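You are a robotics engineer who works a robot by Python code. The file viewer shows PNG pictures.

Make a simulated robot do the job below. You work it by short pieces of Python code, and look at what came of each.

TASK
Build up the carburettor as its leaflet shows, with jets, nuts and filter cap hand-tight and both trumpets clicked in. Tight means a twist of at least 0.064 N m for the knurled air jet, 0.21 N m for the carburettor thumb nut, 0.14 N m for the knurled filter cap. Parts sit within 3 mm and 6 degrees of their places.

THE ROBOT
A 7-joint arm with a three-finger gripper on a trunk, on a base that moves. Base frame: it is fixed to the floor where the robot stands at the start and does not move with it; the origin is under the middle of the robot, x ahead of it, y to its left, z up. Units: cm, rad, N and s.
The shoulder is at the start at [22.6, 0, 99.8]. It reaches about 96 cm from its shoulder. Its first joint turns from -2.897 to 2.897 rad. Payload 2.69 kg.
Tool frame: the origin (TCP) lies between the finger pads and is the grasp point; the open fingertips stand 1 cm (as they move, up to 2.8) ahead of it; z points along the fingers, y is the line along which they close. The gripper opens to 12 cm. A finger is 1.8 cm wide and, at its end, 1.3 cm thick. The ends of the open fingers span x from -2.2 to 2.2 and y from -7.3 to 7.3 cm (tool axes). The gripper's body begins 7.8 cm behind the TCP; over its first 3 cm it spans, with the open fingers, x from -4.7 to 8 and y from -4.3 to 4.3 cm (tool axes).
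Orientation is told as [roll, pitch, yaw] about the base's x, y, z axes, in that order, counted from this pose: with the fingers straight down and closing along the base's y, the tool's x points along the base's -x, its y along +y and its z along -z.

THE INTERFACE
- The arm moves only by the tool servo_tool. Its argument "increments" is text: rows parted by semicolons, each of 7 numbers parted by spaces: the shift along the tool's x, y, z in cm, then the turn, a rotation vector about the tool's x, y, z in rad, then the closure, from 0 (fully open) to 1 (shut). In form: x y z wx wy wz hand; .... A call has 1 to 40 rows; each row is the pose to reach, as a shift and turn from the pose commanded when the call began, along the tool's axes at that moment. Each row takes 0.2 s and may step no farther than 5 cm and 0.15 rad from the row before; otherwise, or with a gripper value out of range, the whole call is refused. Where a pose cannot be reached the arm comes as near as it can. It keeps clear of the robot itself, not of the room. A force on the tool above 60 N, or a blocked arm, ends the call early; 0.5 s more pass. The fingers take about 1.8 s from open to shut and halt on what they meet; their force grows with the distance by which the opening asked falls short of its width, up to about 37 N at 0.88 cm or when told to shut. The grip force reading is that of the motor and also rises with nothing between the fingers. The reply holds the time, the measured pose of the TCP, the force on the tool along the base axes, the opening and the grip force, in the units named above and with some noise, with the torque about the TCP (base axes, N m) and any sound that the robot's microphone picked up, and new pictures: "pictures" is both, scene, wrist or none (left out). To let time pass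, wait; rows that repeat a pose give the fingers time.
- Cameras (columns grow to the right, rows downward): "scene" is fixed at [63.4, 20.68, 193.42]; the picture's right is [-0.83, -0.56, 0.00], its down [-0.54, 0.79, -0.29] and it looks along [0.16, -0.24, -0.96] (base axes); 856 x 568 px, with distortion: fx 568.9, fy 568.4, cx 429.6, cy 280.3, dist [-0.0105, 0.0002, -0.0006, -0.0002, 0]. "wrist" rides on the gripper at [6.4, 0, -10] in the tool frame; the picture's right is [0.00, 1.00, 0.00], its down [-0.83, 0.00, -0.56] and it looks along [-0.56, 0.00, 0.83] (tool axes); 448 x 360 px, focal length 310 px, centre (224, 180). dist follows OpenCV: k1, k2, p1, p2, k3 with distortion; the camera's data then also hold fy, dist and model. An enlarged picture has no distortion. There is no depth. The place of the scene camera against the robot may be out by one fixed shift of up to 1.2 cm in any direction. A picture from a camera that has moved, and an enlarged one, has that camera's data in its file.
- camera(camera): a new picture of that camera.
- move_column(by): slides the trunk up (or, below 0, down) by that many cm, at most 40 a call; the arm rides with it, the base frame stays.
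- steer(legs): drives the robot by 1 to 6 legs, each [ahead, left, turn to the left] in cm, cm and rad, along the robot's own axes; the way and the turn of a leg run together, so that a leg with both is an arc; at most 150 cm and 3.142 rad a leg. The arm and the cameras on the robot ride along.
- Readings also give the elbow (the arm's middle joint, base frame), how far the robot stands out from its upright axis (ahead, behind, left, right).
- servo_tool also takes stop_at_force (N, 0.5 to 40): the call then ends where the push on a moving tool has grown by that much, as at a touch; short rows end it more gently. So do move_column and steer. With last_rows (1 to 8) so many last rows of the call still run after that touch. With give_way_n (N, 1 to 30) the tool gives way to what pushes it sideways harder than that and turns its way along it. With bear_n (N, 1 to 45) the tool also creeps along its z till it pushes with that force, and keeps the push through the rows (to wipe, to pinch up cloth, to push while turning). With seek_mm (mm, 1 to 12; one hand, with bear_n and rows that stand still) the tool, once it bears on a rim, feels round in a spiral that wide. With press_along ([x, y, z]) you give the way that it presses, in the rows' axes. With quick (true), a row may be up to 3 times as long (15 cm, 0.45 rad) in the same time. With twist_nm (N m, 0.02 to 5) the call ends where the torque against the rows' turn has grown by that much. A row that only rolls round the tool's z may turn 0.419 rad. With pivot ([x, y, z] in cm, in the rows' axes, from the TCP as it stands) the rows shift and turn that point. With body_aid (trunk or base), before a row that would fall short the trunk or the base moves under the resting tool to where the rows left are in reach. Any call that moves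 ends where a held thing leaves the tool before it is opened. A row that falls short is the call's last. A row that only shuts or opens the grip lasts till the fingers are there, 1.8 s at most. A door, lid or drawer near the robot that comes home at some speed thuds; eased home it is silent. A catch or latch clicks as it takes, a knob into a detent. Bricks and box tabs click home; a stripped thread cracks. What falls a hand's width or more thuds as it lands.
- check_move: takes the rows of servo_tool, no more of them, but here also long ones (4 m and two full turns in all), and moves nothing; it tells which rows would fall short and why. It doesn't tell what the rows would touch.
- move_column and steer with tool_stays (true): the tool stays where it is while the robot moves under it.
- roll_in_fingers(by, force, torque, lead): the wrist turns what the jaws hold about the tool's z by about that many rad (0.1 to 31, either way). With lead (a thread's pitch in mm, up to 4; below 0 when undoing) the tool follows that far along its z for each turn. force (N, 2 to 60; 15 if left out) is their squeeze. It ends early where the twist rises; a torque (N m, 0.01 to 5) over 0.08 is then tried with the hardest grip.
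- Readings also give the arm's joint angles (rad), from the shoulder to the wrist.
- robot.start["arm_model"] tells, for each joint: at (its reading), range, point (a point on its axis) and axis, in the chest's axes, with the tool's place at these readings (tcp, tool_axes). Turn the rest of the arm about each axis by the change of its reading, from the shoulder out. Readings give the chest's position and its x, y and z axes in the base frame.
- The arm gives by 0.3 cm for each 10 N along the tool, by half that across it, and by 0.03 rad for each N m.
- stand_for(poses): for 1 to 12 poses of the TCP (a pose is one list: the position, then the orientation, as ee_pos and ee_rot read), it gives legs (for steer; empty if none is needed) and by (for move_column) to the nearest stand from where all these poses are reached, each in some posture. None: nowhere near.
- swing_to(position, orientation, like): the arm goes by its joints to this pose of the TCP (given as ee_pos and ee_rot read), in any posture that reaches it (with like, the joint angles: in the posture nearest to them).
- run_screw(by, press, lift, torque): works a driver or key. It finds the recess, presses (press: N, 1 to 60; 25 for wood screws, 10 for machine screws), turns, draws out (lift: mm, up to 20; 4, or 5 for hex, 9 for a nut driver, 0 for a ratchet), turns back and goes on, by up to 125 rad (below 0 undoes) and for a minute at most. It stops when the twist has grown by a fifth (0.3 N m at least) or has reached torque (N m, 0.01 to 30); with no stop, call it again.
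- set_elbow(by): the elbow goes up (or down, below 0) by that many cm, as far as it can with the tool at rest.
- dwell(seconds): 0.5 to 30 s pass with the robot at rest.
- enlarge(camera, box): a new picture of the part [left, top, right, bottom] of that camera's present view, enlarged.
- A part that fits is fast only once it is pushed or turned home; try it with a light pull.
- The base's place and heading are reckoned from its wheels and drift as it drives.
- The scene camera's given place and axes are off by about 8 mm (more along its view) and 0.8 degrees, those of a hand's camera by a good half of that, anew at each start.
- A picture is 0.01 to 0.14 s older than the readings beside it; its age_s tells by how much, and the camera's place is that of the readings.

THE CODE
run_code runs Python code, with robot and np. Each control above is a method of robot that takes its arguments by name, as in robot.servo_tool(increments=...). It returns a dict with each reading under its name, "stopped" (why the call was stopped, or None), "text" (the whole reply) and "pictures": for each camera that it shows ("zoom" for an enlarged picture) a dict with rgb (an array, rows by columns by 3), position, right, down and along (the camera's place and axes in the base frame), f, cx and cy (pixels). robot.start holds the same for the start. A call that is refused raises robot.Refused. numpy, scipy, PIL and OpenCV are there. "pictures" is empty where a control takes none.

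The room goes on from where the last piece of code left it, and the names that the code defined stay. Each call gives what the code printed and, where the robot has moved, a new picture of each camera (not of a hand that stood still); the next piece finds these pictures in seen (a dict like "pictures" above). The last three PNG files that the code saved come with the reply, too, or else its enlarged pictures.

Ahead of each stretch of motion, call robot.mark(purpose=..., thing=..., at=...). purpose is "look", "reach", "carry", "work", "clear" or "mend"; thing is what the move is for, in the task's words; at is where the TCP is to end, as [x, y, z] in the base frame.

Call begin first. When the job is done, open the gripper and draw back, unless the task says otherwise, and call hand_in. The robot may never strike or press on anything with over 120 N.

Request:
begin()

```text
The code runs in /workdir/runs/start0.
time_s: 0.0
ee_pos: [48.99, -8.79, 107.41]
ee_rot: [0.0, 0.0, -0.002]
contact_force: [0.0, -0.4, 0.2]
ft_torque: [0.01, -0.01, 0.0]
gripper_width: 12.01
finger_force: 0.0
joint angles: [-0.85, 1.915, 0.782, 2.105, 0.812, 1.986, 1.574]
elbow: [46.48, 23.3, 114.45]
trunk travel left (down, up): [-57.5, 3.8]
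robot x, y, heading: [-0.39, -0.07, -0.0]
stands out: [55.1, 30.6, 30.6, 30.6]
chest position: [12.55, -0.08, 99.79]
chest axes: [[1.0, 0.0, 0.0], [0.0, 1.0, 0.0], [0.0, 0.0, 1.0]]
at 0 s; pictures: scene, wrist
```

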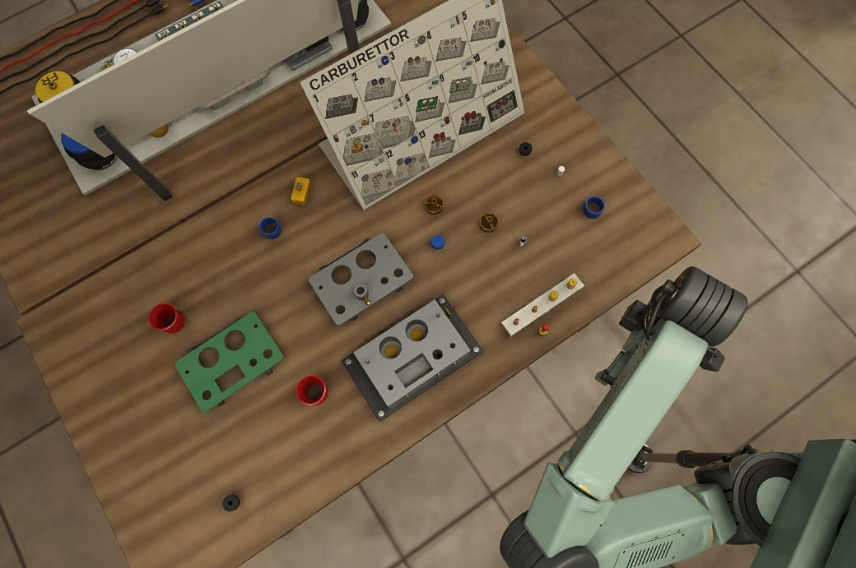

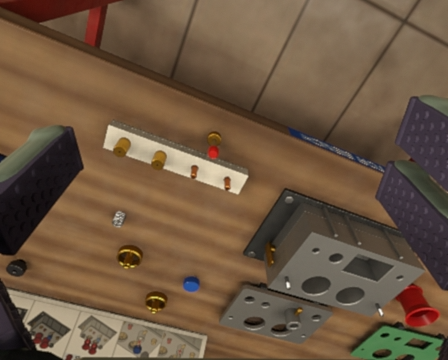

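```python
from PIL import Image
import cv2
print(robot.start.keys())
for k,v in robot.start.items():
    if k not in('pictures','text'): print(k,v)
for c,p in robot.start['pictures'].items():
    print(c,{k:v for k,v in p.items() if k!='rgb'})
def save(p,name,s=1):
    im=Image.fromarray(p['rgb'] if isinstance(p,dict) else p)
    if s!=1: im=im.resize((int(im.width*s),int(im.height*s)),Image.LANCZOS)
    im.save(name)
r=robot.enlarge(camera='scene',box=[295,0,535,215])
print(r['text'])
p=r['pictures']['zoom'];print(p['rgb'].shape,{k:v for k,v in p.items() if k!='rgb'})
save(p,'leaf.png')
```

```text
dict_keys(['stopped', 'text', 'time_s', 'ee_pos', 'ee_rot', 'contact_force', 'ft_torque', 'gripper_width', 'finger_force', 'joint angles', 'elbow', 'trunk travel left (down, up)', 'robot x, y, heading', 'stands out', 'chest position', 'chest axes', 'pictures', 'arm_model'])
stopped None
time_s 0.0
ee_pos [48.99, -8.79, 107.41]
ee_rot [0.0, 0.0, -0.002]
contact_force [0.0, -0.4, 0.2]
ft_torque [0.01, -0.01, 0.0]
gripper_width 12.01
finger_force 0.0
joint angles [-0.85, 1.915, 0.782, 2.105, 0.812, 1.986, 1.574]
elbow [46.48, 23.3, 114.45]
trunk travel left (down, up) [-57.5, 3.8]
robot x, y, heading [-0.39, -0.07, -0.0]
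stands out [55.1, 30.6, 30.6, 30.6]
chest position [12.55, -0.08, 99.79]
chest axes [[1.0, 0.0, 0.0], [0.0, 1.0, 0.0], [0.0, 0.0, 1.0]]
arm_model {'at': [-0.84998, 1.91393, 0.78226, 2.10557, 0.8121, 1.98584, 1.57499], 'range': [[-2.86234, 2.86234], [-1.15192, 2.16421], [-2.56563, 2.56563], [0.03491, 2.56563], [-2.86234, 2.86234], [-2.00713, 2.00713], [-3.00197, 3.00197]], 'point': [[10.0, 0.0, 10.0], [10.0, 0.0, 0.0], [16.71, 7.64, 3.63], [33.69, 23.19, 14.47], [36.28, 13.64, 21.34], [36.36, -8.76, 31.21], [36.36, -8.76, 24.21]], 'axis': [[0.0, 0.0, -1.0], [0.7512, -0.66, 0.0], [0.6215, 0.7074, 0.3365], [0.6894, -0.29, -0.6638], [0.0033, -0.9151, 0.4032], [1.0, 0.0038, 0.0005], [0.0005, -0.0001, -1.0]], 'slides': [False, False, False, False, False, False, False], 'tcp': [36.37, -8.76, 7.67], 'tool_axes': [[-1.0, 0.0005, -0.0005], [0.0005, 1.0, -0.0001], [0.0005, -0.0001, -1.0]]}
scene {'position': array([ 63.4 ,  20.68, 193.42]), 'right': array([-0.8284, -0.5601,  0.    ]), 'down': array([-0.5367,  0.7937, -0.2862]), 'along': array([ 0.1603, -0.2371, -0.9582]), 'f': 568.9, 'cx': 429.6, 'cy': 280.3, 'fy': 568.4, 'dist': array([-0.0105,  0.0002, -0.0006, -0.0002,  0.    ]), 'model': 'radial', 'age_s': 0.054}
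wrist {'position': array([ 42.7 ,  -8.87, 117.38]), 'right': array([-5.7e-03,  1.0e+00, -3.0e-04]), 'down': array([0.8313, 0.0049, 0.5557]), 'along': array([ 0.5557,  0.0029, -0.8314]), 'f': 309.6, 'cx': 224.0, 'cy': 180.0, 'age_s': 0.045}
2.63 times; it has an f, cx and cy of its own
(569, 856, 3) {'position': array([ 63.4 ,  20.68, 193.42]), 'right': array([-0.8284, -0.5601,  0.    ]), 'down': array([-0.5367,  0.7937, -0.2862]), 'along': array([ 0.1603, -0.2371, -0.9582]), 'f': 1498.7, 'cx': 466.3, 'cy': 740.6, 'age_s': 0.054}
at 0 s; pictures: leaf.png
```

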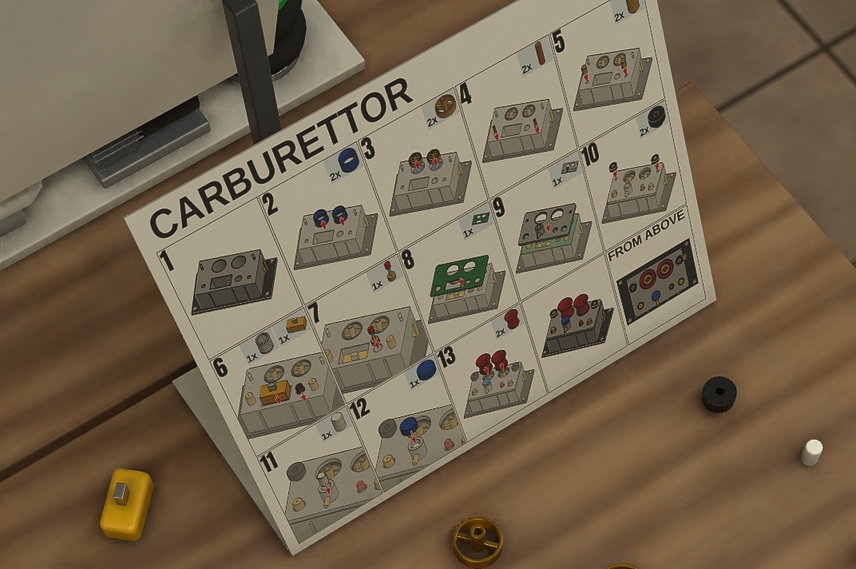

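```python
def zoom(box,cam='scene'):
    return robot.enlarge(camera=cam,box=[int(b) for b in box])['pictures']['zoom']
def ray(p,u,v):
    if 'dist' in p:
        K=np.array([[p['f'],0,p['cx']],[0,p.get('fy',p['f']),p['cy']],[0,0,1]])
        x,y=cv2.undistortPoints(np.array([[[u,v]]],float),K,np.array(p['dist']))[0,0]
    else:
        x,y=(u-p['cx'])/p['f'],(v-p['cy'])/p['f']
    d=np.array(p['along'])+x*np.array(p['right'])+y*np.array(p['down'])
    return np.array(p['position'],float),d/np.linalg.norm(d)
def onz(p,u,v,z):
    o,d=ray(p,u,v); return o+d*(z-o[2])/d[2]
def proj(p,X):
    X=np.atleast_2d(np.array(X,float))-p['position']
    c=np.stack([X@p['right'],X@p['down'],X@p['along']],1)
    x=c[:,0]/c[:,2];y=c[:,1]/c[:,2]
    if 'dist' in p:
        k1,k2,p1,p2,k3=p['dist'];r2=x*x+y*y;g=1+k1*r2+k2*r2*r2
        x,y=x*g+2*p1*x*y+p2*(r2+2*x*x),y*g+p1*(r2+2*y*y)+2*p2*x*y
    return np.stack([x*p['f']+p['cx'],y*p.get('fy',p['f'])+p['cy']],1).squeeze()
# mosaic of leaflet at 6x
def mosaic(box,scale=6,reps=1):
    l,t,r_,b=box
    W,H=int((r_-l)*scale),int((b-t)*scale)
    acc=np.zeros((H,W,3));wt=np.zeros((H,W,1))
    f=568.9*scale;cx=(429.6-l)*scale;cy=(280.3-t)*scale
    for x in range(l,r_,130):
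        for y in range(t,b,85):
          for k in range(reps):
            xx=max(0,min(x-4,856-142));yy=max(0,min(y-4,568-94))
            p=zoom([xx,yy,xx+142,yy+94])
            s=f/p['f']
            M=np.array([[s,0,cx-s*p['cx']],[0,s,cy-s*p['cy']]])
            acc+=cv2.warpAffine(p['rgb'].astype(np.float32),M,(W,H),flags=cv2.INTER_LINEAR)
            wt+=cv2.warpAffine(np.ones(p['rgb'].shape[:2],np.float32),M,(W,H),flags=cv2.INTER_LINEAR)[...,None]
    q=dict(p);q.update(rgb=np.clip(acc/np.maximum(wt,1e-3),0,255).astype(np.uint8),f=f,cx=cx,cy=cy)
    return q
L=mosaic([295,0,535,215],reps=2)
save(L,'leafm.png')
```

```text
at 0 s; pictures: leafm.png
```

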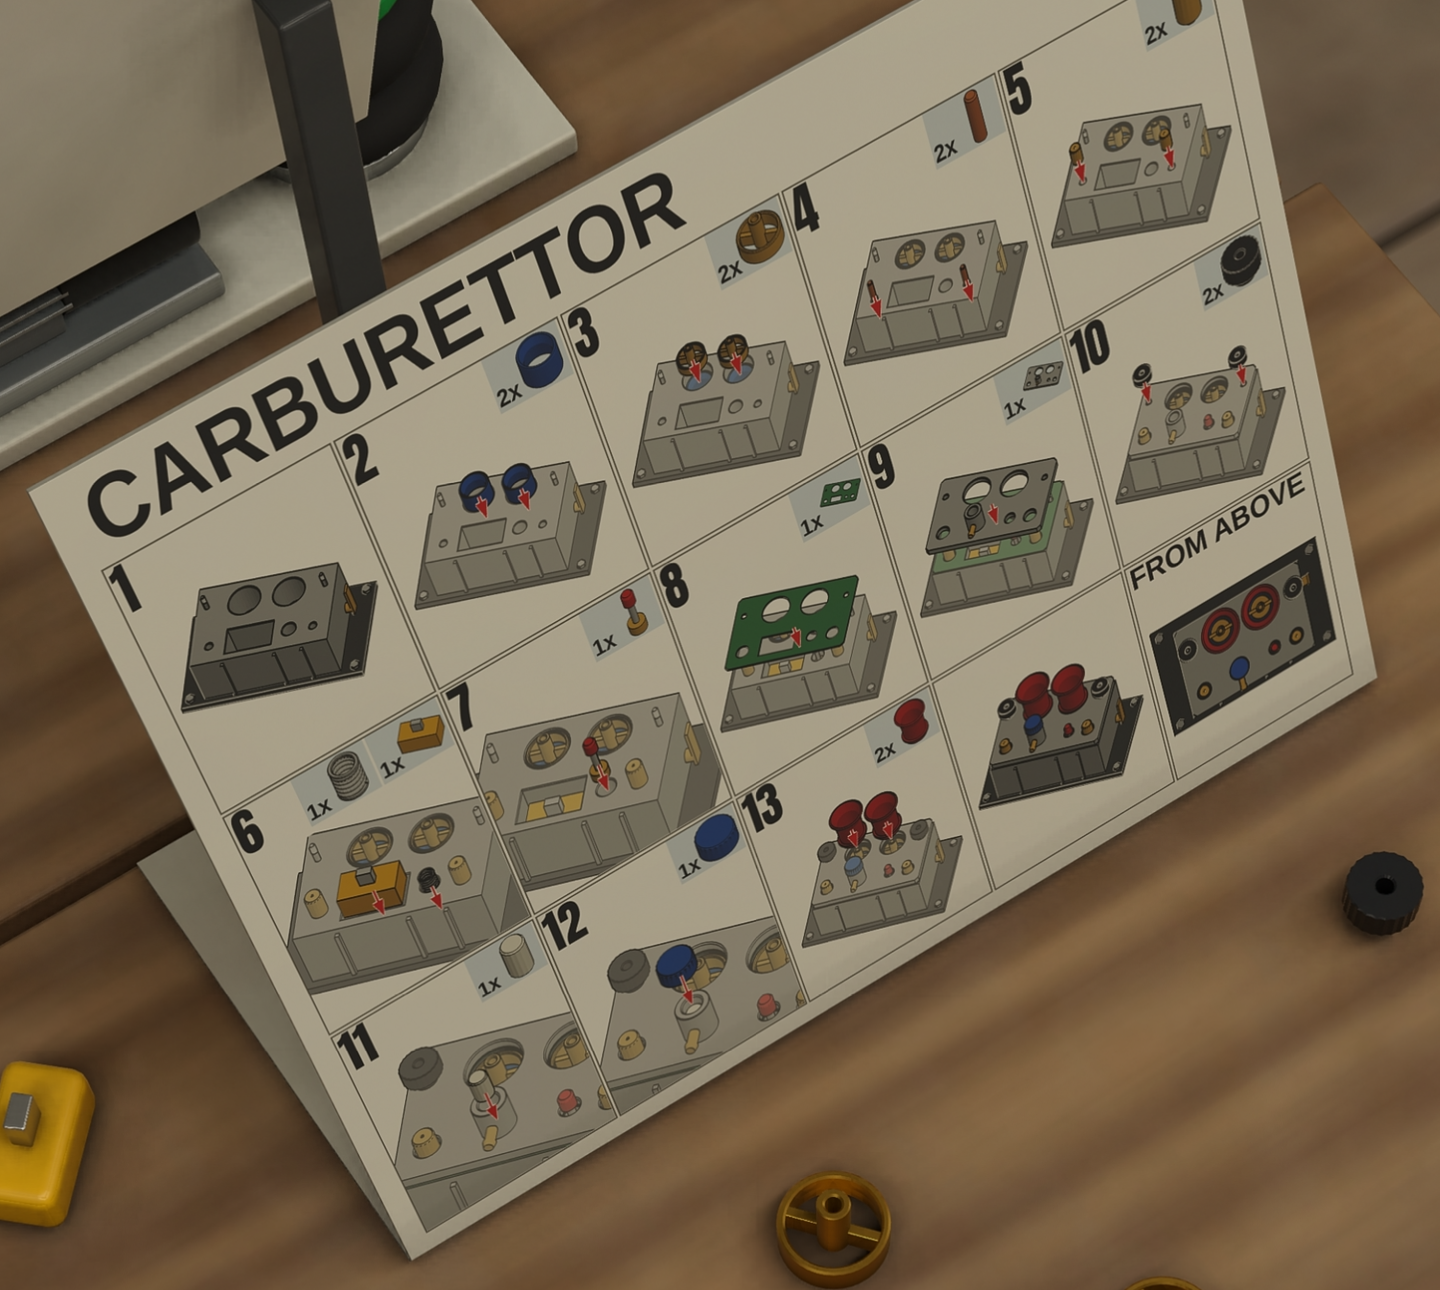

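```python
A=mosaic([295,220,500,430]);save(A,'A.png')
B=mosaic([410,130,620,350]);save(B,'B.png')
C=mosaic([135,165,340,425]);save(C,'C.png')
```

```text
at 0 s; pictures: A.png, B.png, C.png
```

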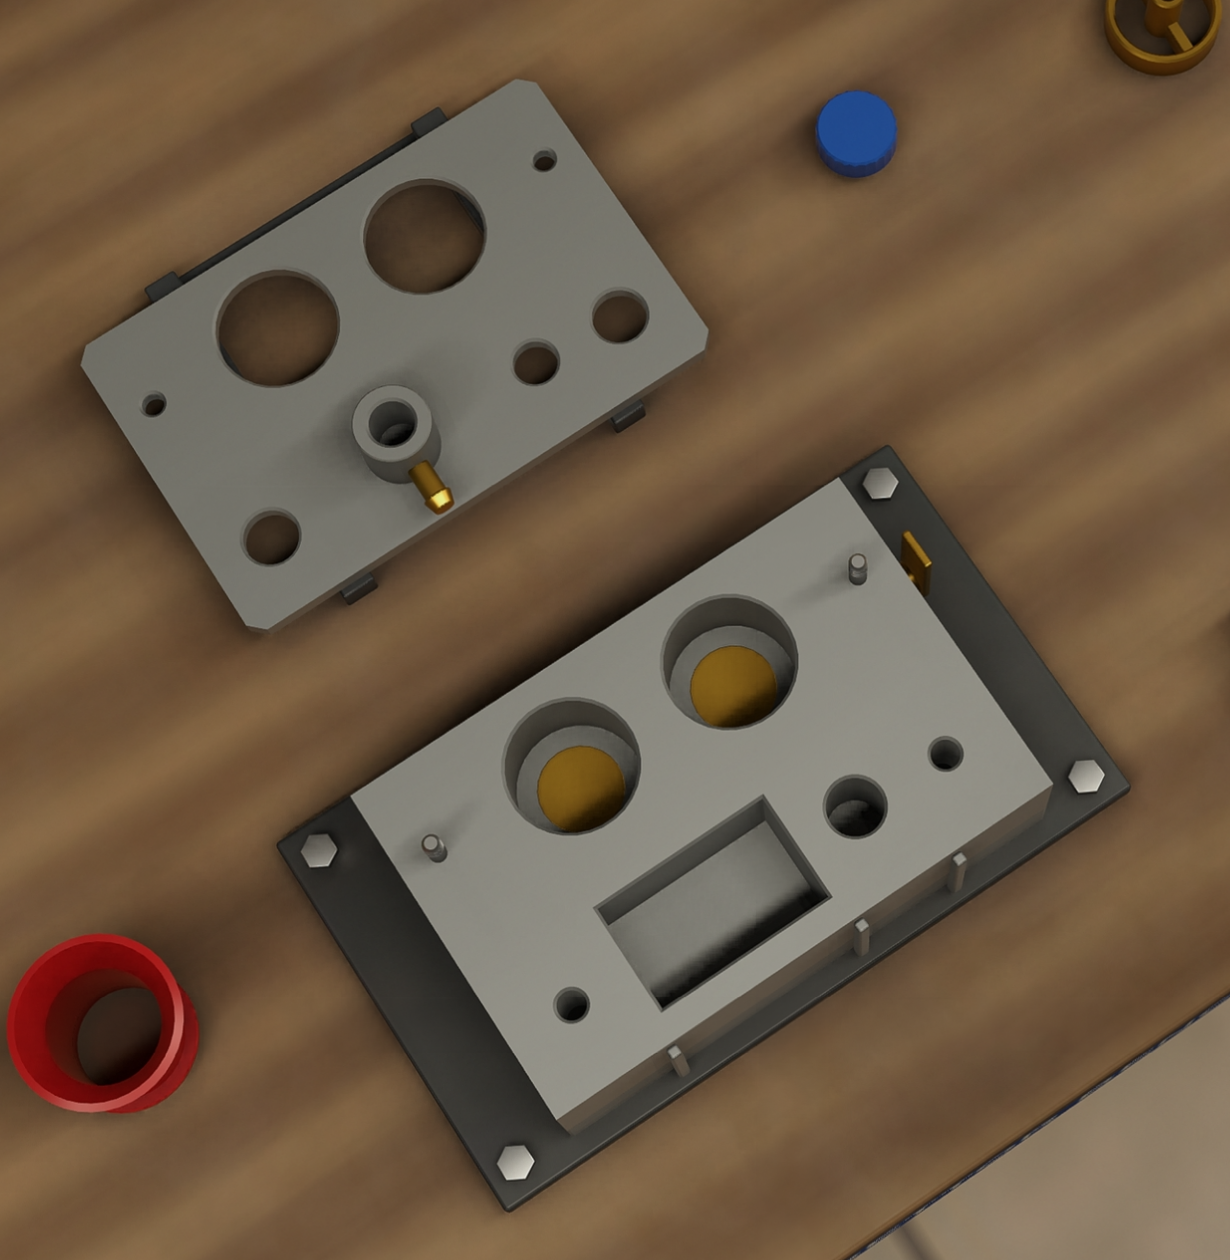

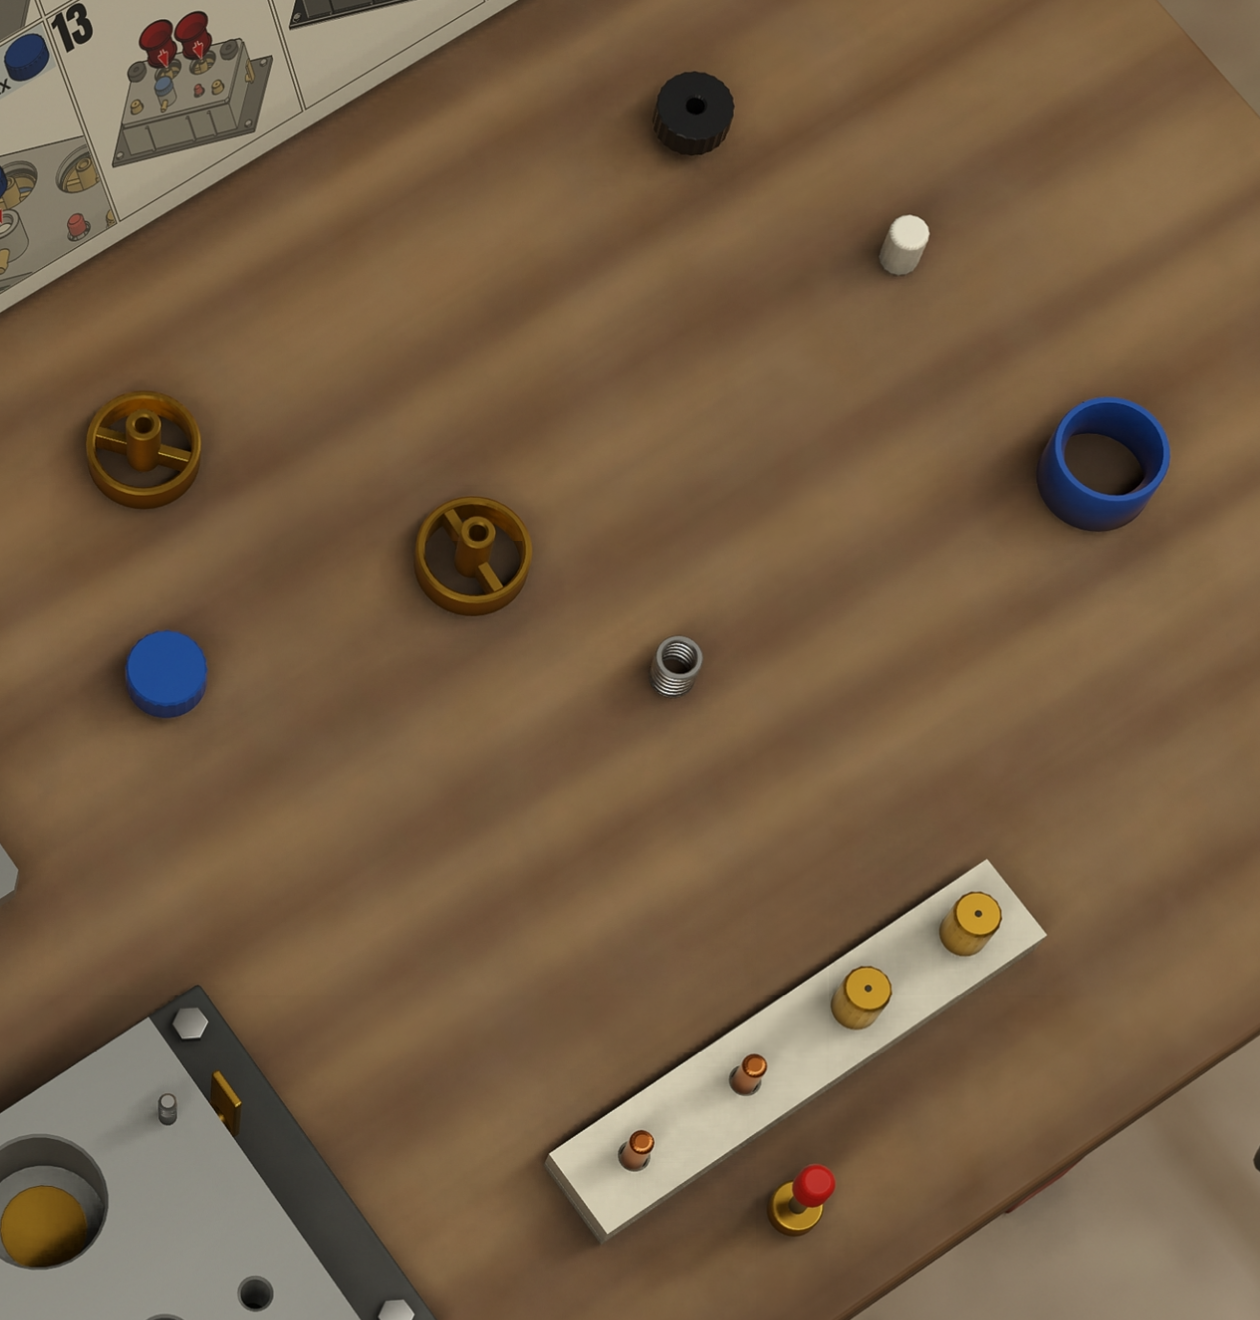

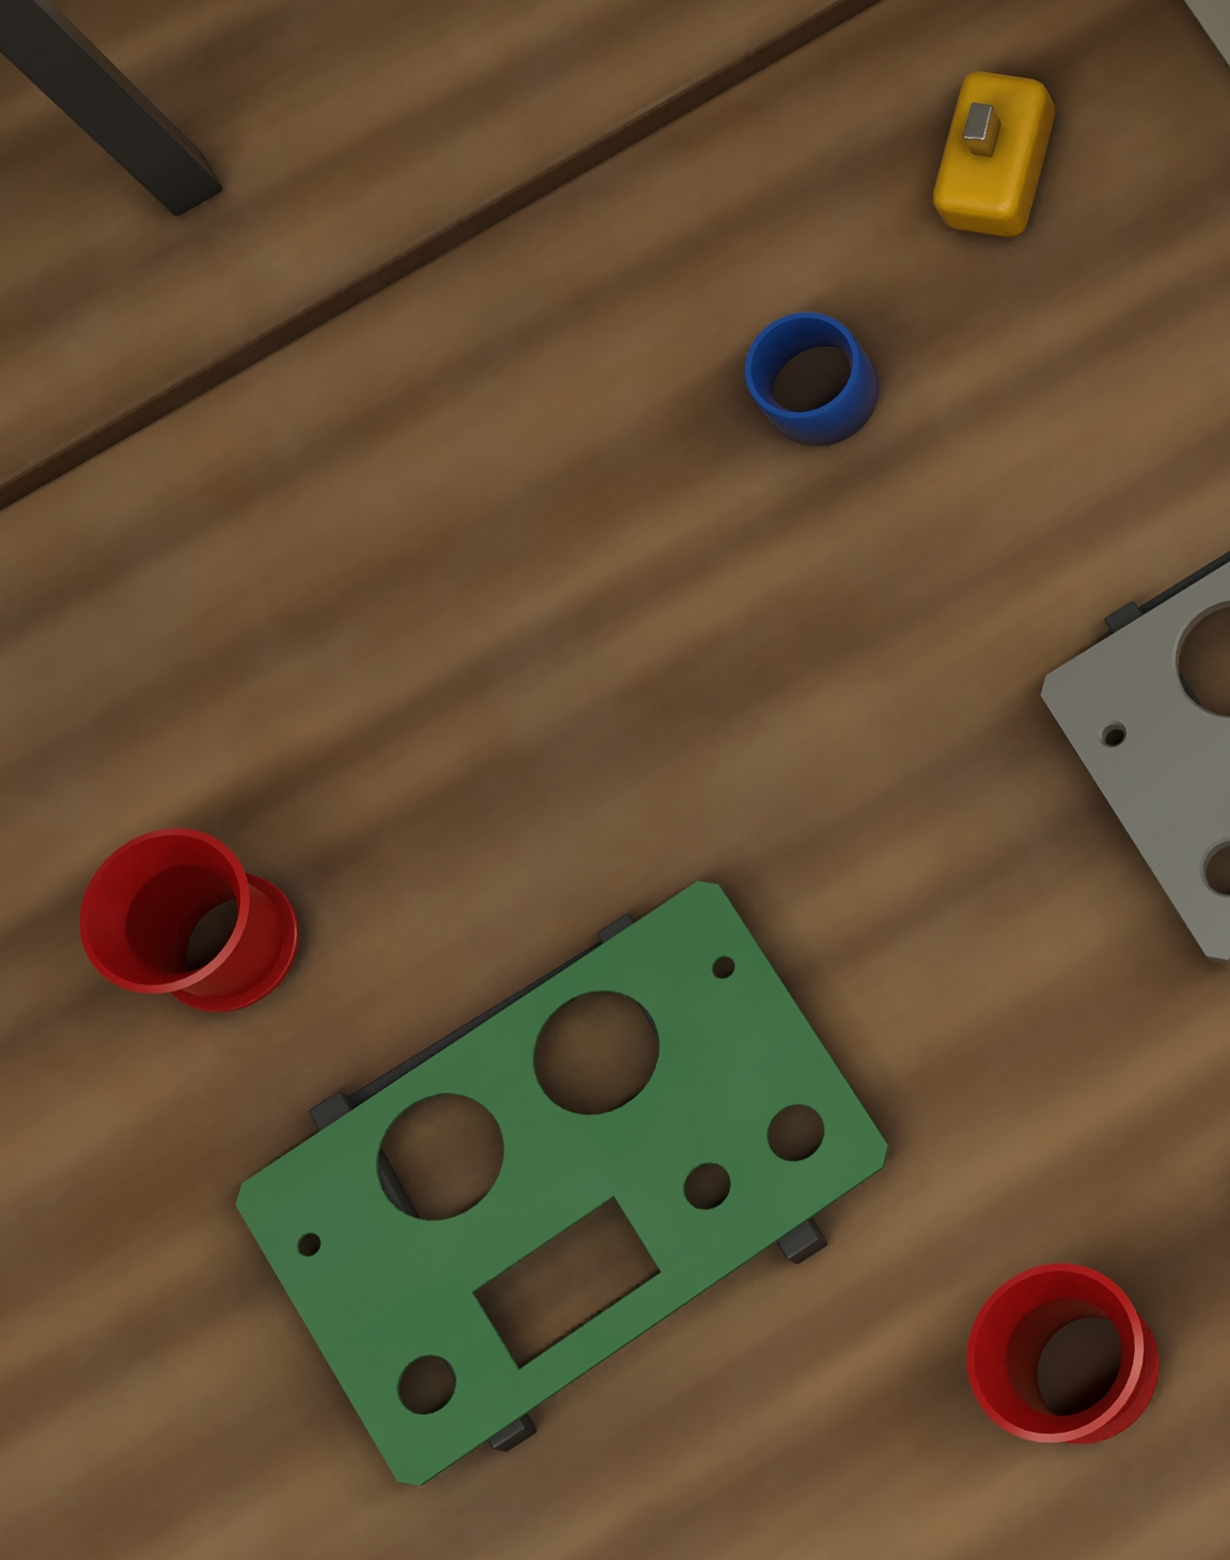

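```python
def wmosaic(box=[0,0,448,360],scale=4,cam='wrist'):
    l,t,r_,b=box
    W,H=int((r_-l)*scale),int((b-t)*scale)
    acc=np.zeros((H,W,3));wt=np.zeros((H,W,1))
    f=309.6*scale;cx=(224-l)*scale;cy=(180-t)*scale
    tw=int(448/scale);th=int(360/scale)
    for x in range(l,r_,tw-6):
        for y in range(t,b,th-6):
            xx=max(0,min(x-2,448-tw));yy=max(0,min(y-2,360-th))
            p=zoom([xx,yy,xx+tw,yy+th],'wrist')
            s=f/p['f']
            M=np.array([[s,0,cx-s*p['cx']],[0,s,cy-s*p['cy']]])
            acc+=cv2.warpAffine(p['rgb'].astype(np.float32),M,(W,H),flags=cv2.INTER_LINEAR)
            wt+=cv2.warpAffine(np.ones(p['rgb'].shape[:2],np.float32),M,(W,H),flags=cv2.INTER_LINEAR)[...,None]
    q=dict(p);q.update(rgb=np.clip(acc/np.maximum(wt,1e-3),0,255).astype(np.uint8),f=f,cx=cx,cy=cy)
    return q
W0a=wmosaic([0,110,260,330],5);save(W0a,'W0a.png')
W0b=wmosaic([210,170,448,360],6);save(W0b,'W0b.png')
print({k:v for k,v in W0a.items() if k!='rgb'})
```

```text
{'position': array([ 42.7 ,  -8.87, 117.38]), 'right': array([-5.7e-03,  1.0e+00, -3.0e-04]), 'down': array([0.8313, 0.0049, 0.5557]), 'along': array([ 0.5557,  0.0029, -0.8314]), 'f': 1548.0, 'cx': 1120, 'cy': 350, 'age_s': 0.045}
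at 0 s; pictures: W0a.png, W0b.png
```

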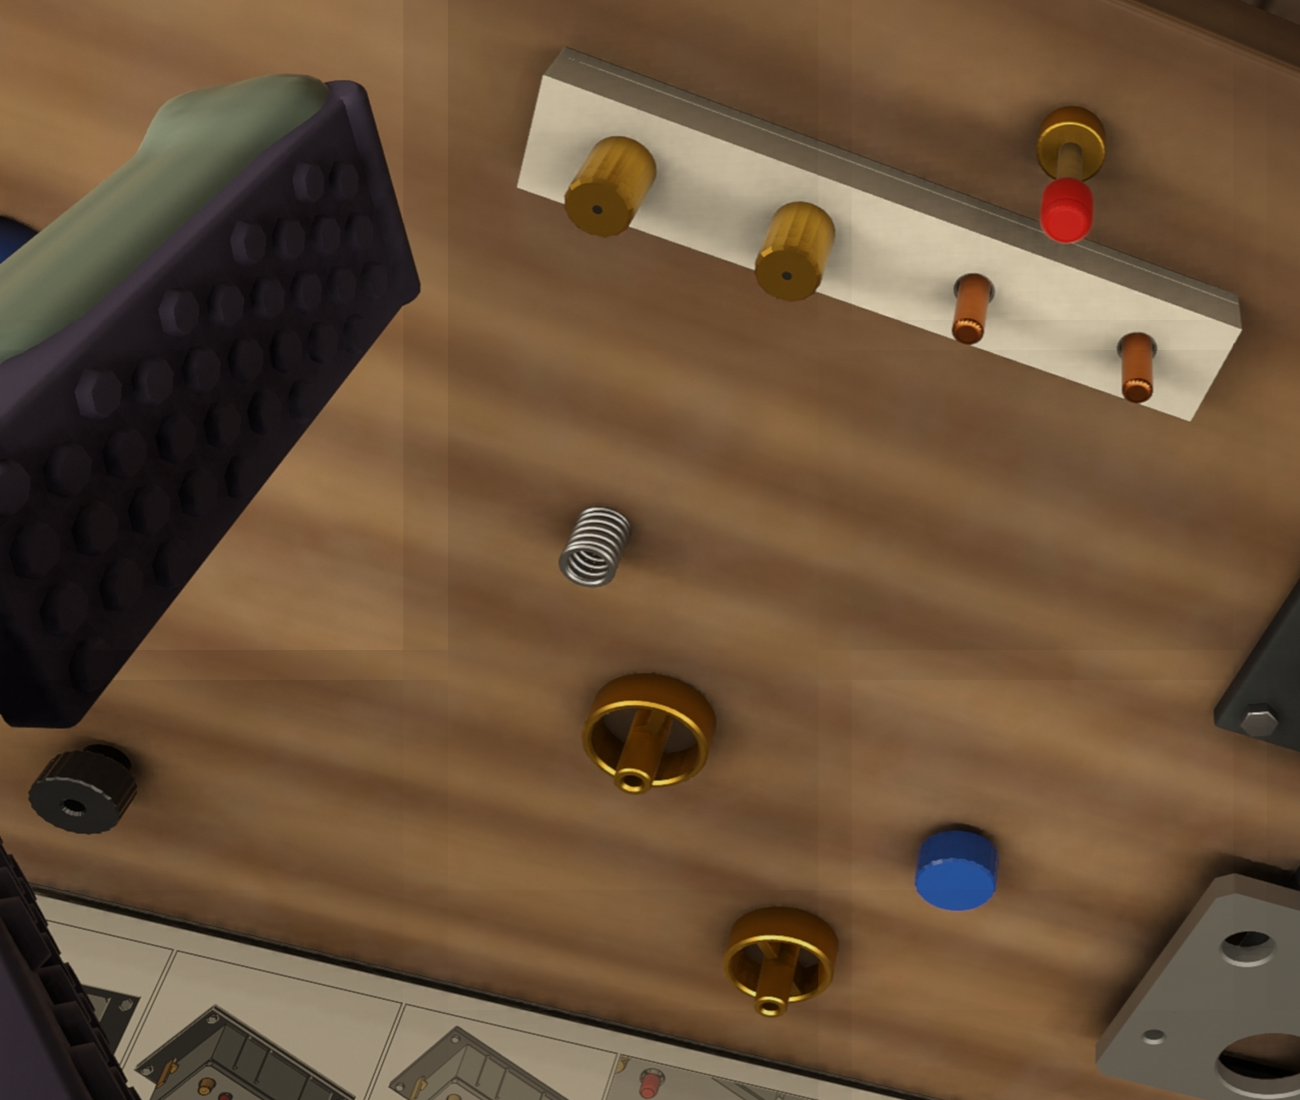

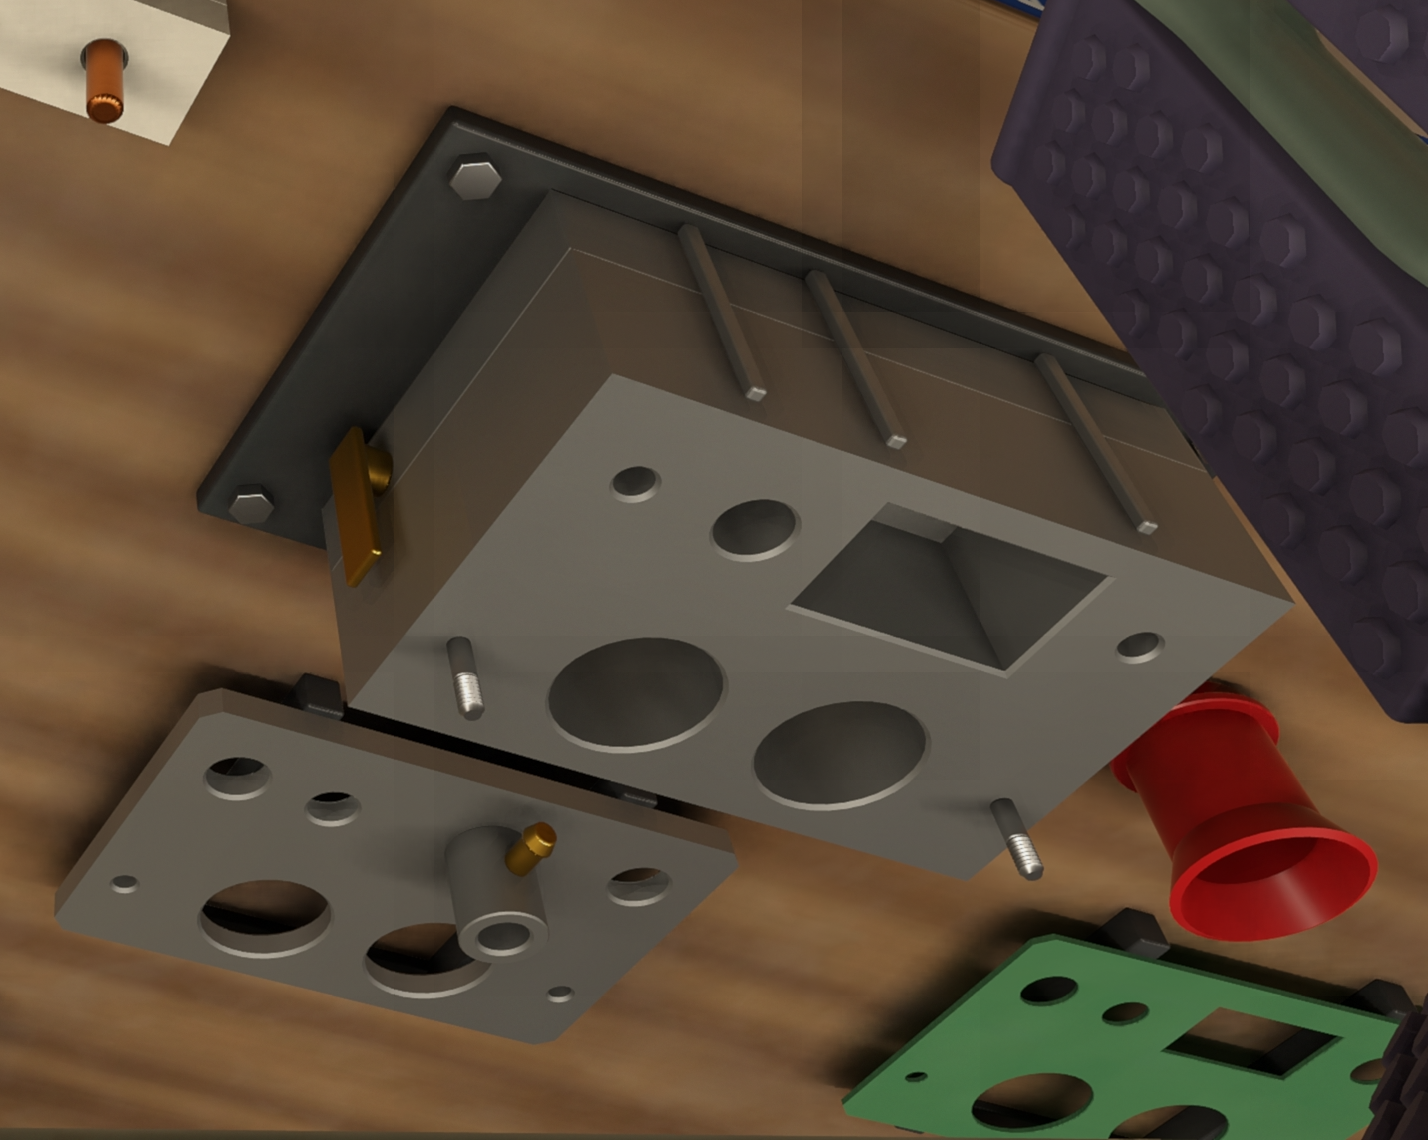

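```python
def tri(*obs):
    M=np.zeros((3,3));b=np.zeros(3);R=[]
    for p,(u,v) in obs:
        o,d=ray(p,u,v);P=np.eye(3)-np.outer(d,d);M+=P;b+=P@o;R.append((o,P))
    X=np.linalg.solve(M,b)
    return X,[float(np.linalg.norm(P@(X-o))) for o,P in R]
np.set_printoptions(precision=2,suppress=True,linewidth=150)
pairs={
'c_fl':((A,(352,797)),(W0b,(968,878))),
'c_fr':((A,(838,479)),(W0b,(349,706))),
'c_nr':((A,(1052,781)),(W0b,(613,375))),
'c_nl':((A,(558,1117)),(W0b,(1294,603))),
'jetR':((A,(945,753)),(W0b,(635,483))),
'jetL':((A,(571,1005)),(W0b,(1139,647))),
'pump':((A,(855,806)),(W0b,(755,530))),
'boreR':((A,(729,661)),(W0b,(638,695))),
'boreL':((A,(571,766)),(W0b,(842,755))),
'studR':((A,(857,562)),(W0b,(471,711))),
'studL':((A,(430,843)),(W0b,(1031,871))),
'boltNR':((A,(1086,775)),(W0b,(476,179))),
'boltFR':((A,(880,483)),(W0b,(251,505))),
'cov_jR':((A,(620,315)),(W0b,(237,778))),
'cov_p':((A,(536,362)),(W0b,(333,808))),
'cov_jL':((A,(271,537)),(W0b,(639,886))),
'cov_sR':((A,(544,159)),(W0b,(124,884))),
'cov_sL':((A,(153,404)),(W0b,(560,994))),
'cov_boss':((A,(392,423)),(W0b,(503,936))),
'g_jR':((C,(795,1132)),(W0b,(1049,990))),
'g_p':((C,(707,1185)),(W0b,(1125,1013))),
'g_sR':((C,(723,966)),(W0b,(916,1077))),
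'tr1':((C,(1055,1352)),(W0b,(1273,884))),
'jet1':((B,(978,913)),(W0a,(597,209))),
'jet2':((B,(868,988)),(W0a,(787,275))),
'tube1':((B,(755,1064)),(W0a,(968,333))),
'tube2':((B,(642,1140)),(W0a,(1137,391))),
'plung':((B,(816,1183)),(W0a,(1066,220))),
'spring':((B,(679,657)),(W0a,(588,565))),
'aux1':((B,(478,531)),(W0a,(632,780))),
'aux2':((B,(143,424)),(W0a,(770,1006))),
'cap':((B,(167,669)),(W0a,(956,884))),
'nut1':((B,(695,105)),(W0a,(73,807))),
'rack_a':((B,(987,860)),(W0a,(517,187))),
'rack_b':((B,(1046,935)),(W0a,(543,76))),
'rack_c':((B,(606,1236)),(W0a,(1241,329))),
'rack_d':((B,(548,1157)),(W0a,(1190,421))),
}
for k,o in pairs.items():
    X,e=tri(*o);print(k,X,np.round(e,2))
```

```text
c_fl [84.75 13.82 90.22] [0.62 0.62]
c_fr [77.8  -2.43 90.67] [0.32 0.32]
c_nr [67.25  1.78 91.03] [0.44 0.44]
c_nl [74.2  18.07 90.38] [0.74 0.74]
jetR [70.41  2.82 90.8 ] [0.45 0.45]
jetL [75.72 15.17 90.37] [0.71 0.71]
pump [71.84  5.63 90.69] [0.52 0.52]
boreR [77.45  4.12 90.55] [0.42 0.42]
boreL [79.71  9.39 90.39] [0.54 0.54]
studR [75.65 -0.23 92.39] [0.35 0.35]
studL [81.67 13.74 92.  ] [0.62 0.62]
boltNR [66.65  0.03 85.64] [0.44 0.44]
boltFR [77.34 -4.28 85.15] [0.29 0.29]
cov_jR [87.57 -4.13 85.68] [0.29 0.29]
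cov_p [88.98 -1.31 85.6 ] [0.35 0.35]
cov_jL [92.86  8.17 85.39] [0.53 0.53]
cov_sR [92.83 -7.19 85.55] [0.25 0.25]
cov_sL [98.76  6.73 85.32] [0.51 0.51]
cov_boss [91.09  3.36 88.07] [0.43 0.43]
g_jR [99.63 22.79 84.53] [0.74 0.74]
g_p [100.93  25.67  84.52] [0.78 0.78]
g_sR [104.92  19.87  84.53] [0.7 0.7]
tr1 [87.65 23.55 88.43] [0.76 0.76]
jet1 [ 57.96 -19.72  89.56] [0.26 0.26]
jet2 [ 59.58 -15.89  89.39] [0.09 0.09]
tube1 [ 61.27 -12.06  88.91] [0.05 0.05]
tube2 [62.99 -8.21 88.55] [0.19 0.19]
plung [57.84 -9.71 89.86] [0.19 0.19]
spring [ 70.55 -23.18  86.26] [0.25 0.25]
aux1 [ 78.49 -23.15  86.71] [0.17 0.17]
aux2 [ 90.15 -20.42  86.29] [0.01 0.01]
cap [ 84.68 -13.83  85.49] [0.09 0.09]
nut1 [ 81.11 -41.41  85.61] [0.42 0.42]
rack_a [ 58.53 -22.19  87.54] [0.31 0.31]
rack_b [ 55.71 -20.87  88.04] [0.28 0.28]
rack_c [62.4  -5.59 86.67] [0.37 0.37]
rack_d [65.24 -6.73 86.52] [0.33 0.33]
at 0 s; pictures: none, as the robot has not moved
```

```python
S0=robot.start['pictures']['scene']
pts={'edge1':(701,243),'edge2':(238,567),'edge_mid':(500,380),'farR':(525,39),'left1':(18,320),'left2':(128,567),
'nut2':(231,502),'nut1':(526,148),'filter':(561,171),'vent1':(594,207),'vent2':(270,227),'float':(301,190),'tr2':(166,318),'tr1':(311,390),'gasket':(229,360),'cover':(361,278),'leafL':(364,209),'leafR':(524,113),'body':(411,357),'shelfleg':(168,197)}
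for k,(u,v) in pts.items(): print(k,onz(S0,u,v,84.))
D=mosaic([190,470,270,535]);save(D,'D.png')
E=mosaic([440,230,856,568],scale=3);save(E,'E.png')
save(robot.start['pictures']['wrist'],'w0.png',3)
```

```text
edge1 [ 40.02 -44.21  84.  ]
edge2 [80.11 55.85 84.  ]
edge_mid [59.44  2.55 84.  ]
farR [ 96.01 -66.78  84.  ]
left1 [144.47  45.98  84.  ]
left2 [96.07 66.75 84.  ]
nut2 [87.97 48.26 84.  ]
nut1 [ 81.17 -42.76  84.  ]
filter [ 72.13 -42.23  84.  ]
vent1 [ 62.2  -38.89  84.  ]
vent2 [115.47   2.55  84.  ]
float [115.3   -7.68  84.  ]
tr2 [120.41  29.17  84.  ]
tr1 [88.17 24.26 84.  ]
gasket [104.76  28.59  84.  ]
cover [93.4   0.93 84.  ]
leafL [101.74 -11.6   84.  ]
leafR [ 86.03 -49.93  84.  ]
body [76.02  8.43 84.  ]
shelfleg [137.53   9.28  84.  ]
at 0 s; pictures: D.png, E.png, w0.png
```

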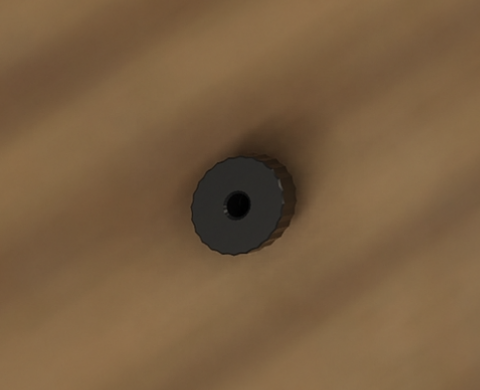

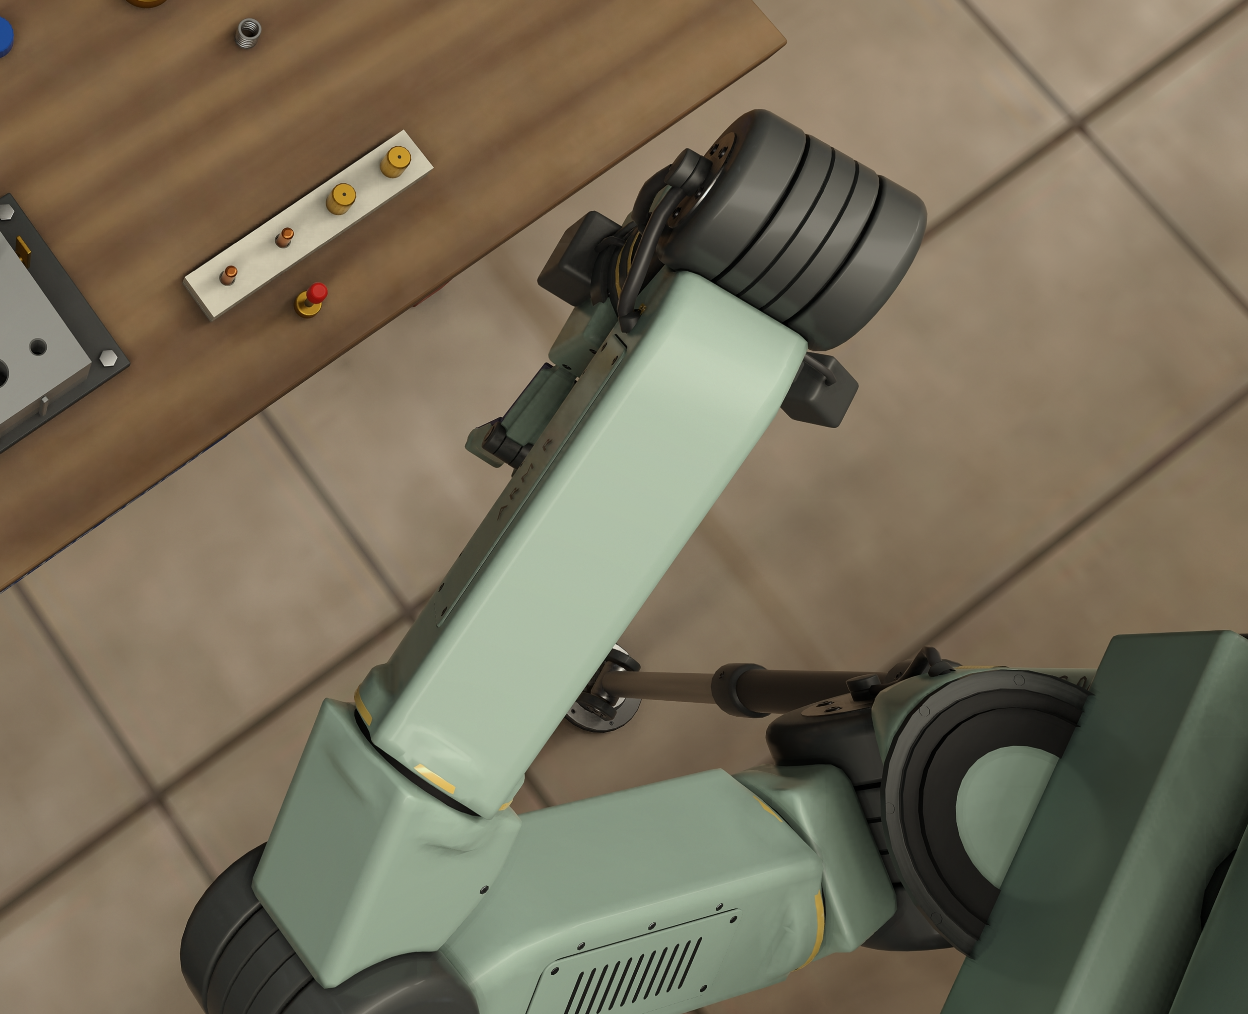

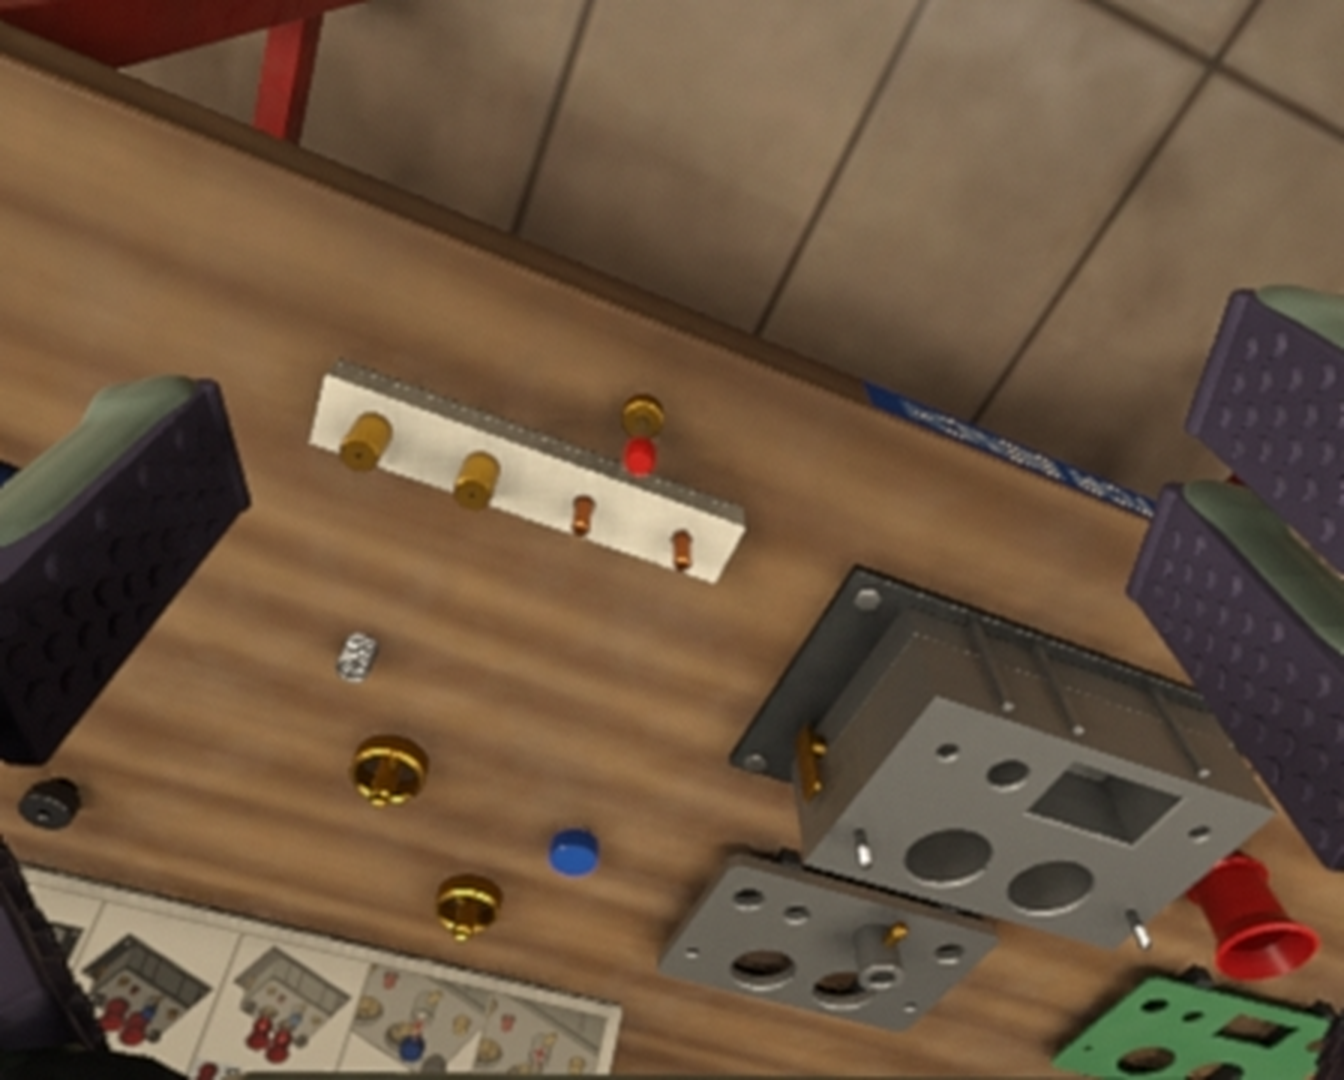

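```python
yaw0=-0.385
poses=[[88,48.3,88,0,0,yaw0],[81,-42,88,0,0,yaw0],[62.2,-38.5,88,0,0,yaw0],[115,2.5,88,0,0,yaw0],[115,-7.5,88,0,0,yaw0],[119.5,29,90,0,0,yaw0],[70.4,2.8,93,0,0,yaw0],[75.7,15,93,0,0,yaw0],[58,-9.7,90,0,0,yaw0],[76,8,104,0,0,yaw0],[119.5,29,100,0,0,yaw0],[115,-7.5,98,0,0,yaw0]]
r=robot.stand_for(poses=poses);print(r['text'])
# rectify leaflet
src=np.float32([[103,571],[427,1232],[1353,674],[1309,463]])
# rows: grid corners  TL(103,571) BL(427,1232) BR(1353,674); right edge at row2 bottom (1309,463)
pts_src=np.float32([[103,571],[333,442],[561,317],[782,192],[998,72],[224,813],[331,1036],[427,1232],[1353,674],[1309,463],[1260,222]])
pts_dst=np.float32([[0,0],[1,0],[2,0],[3,0],[4,0],[0,1],[0,2],[0,3],[5,3],[5,2],[5,1]])*[600,600]+[30,30]
Hm,_=cv2.findHomography(pts_src,np.float32(pts_dst))
LR=cv2.warpPerspective(L['rgb'],Hm,(3060,1860),flags=cv2.INTER_CUBIC)
save(LR[0:660,600:3060],'l1.png',0.75);save(LR[600:1260,0:1860],'l2.png');save(LR[1200:1860,1200:3060],'l3.png')
```

```text
legs: [[45.0, 30.0, 0.0], [0.0, 0.0, -0.524]]
by: -10.0
at 0 s; pictures: scene, wrist, l1.png, l2.png, l3.png
```

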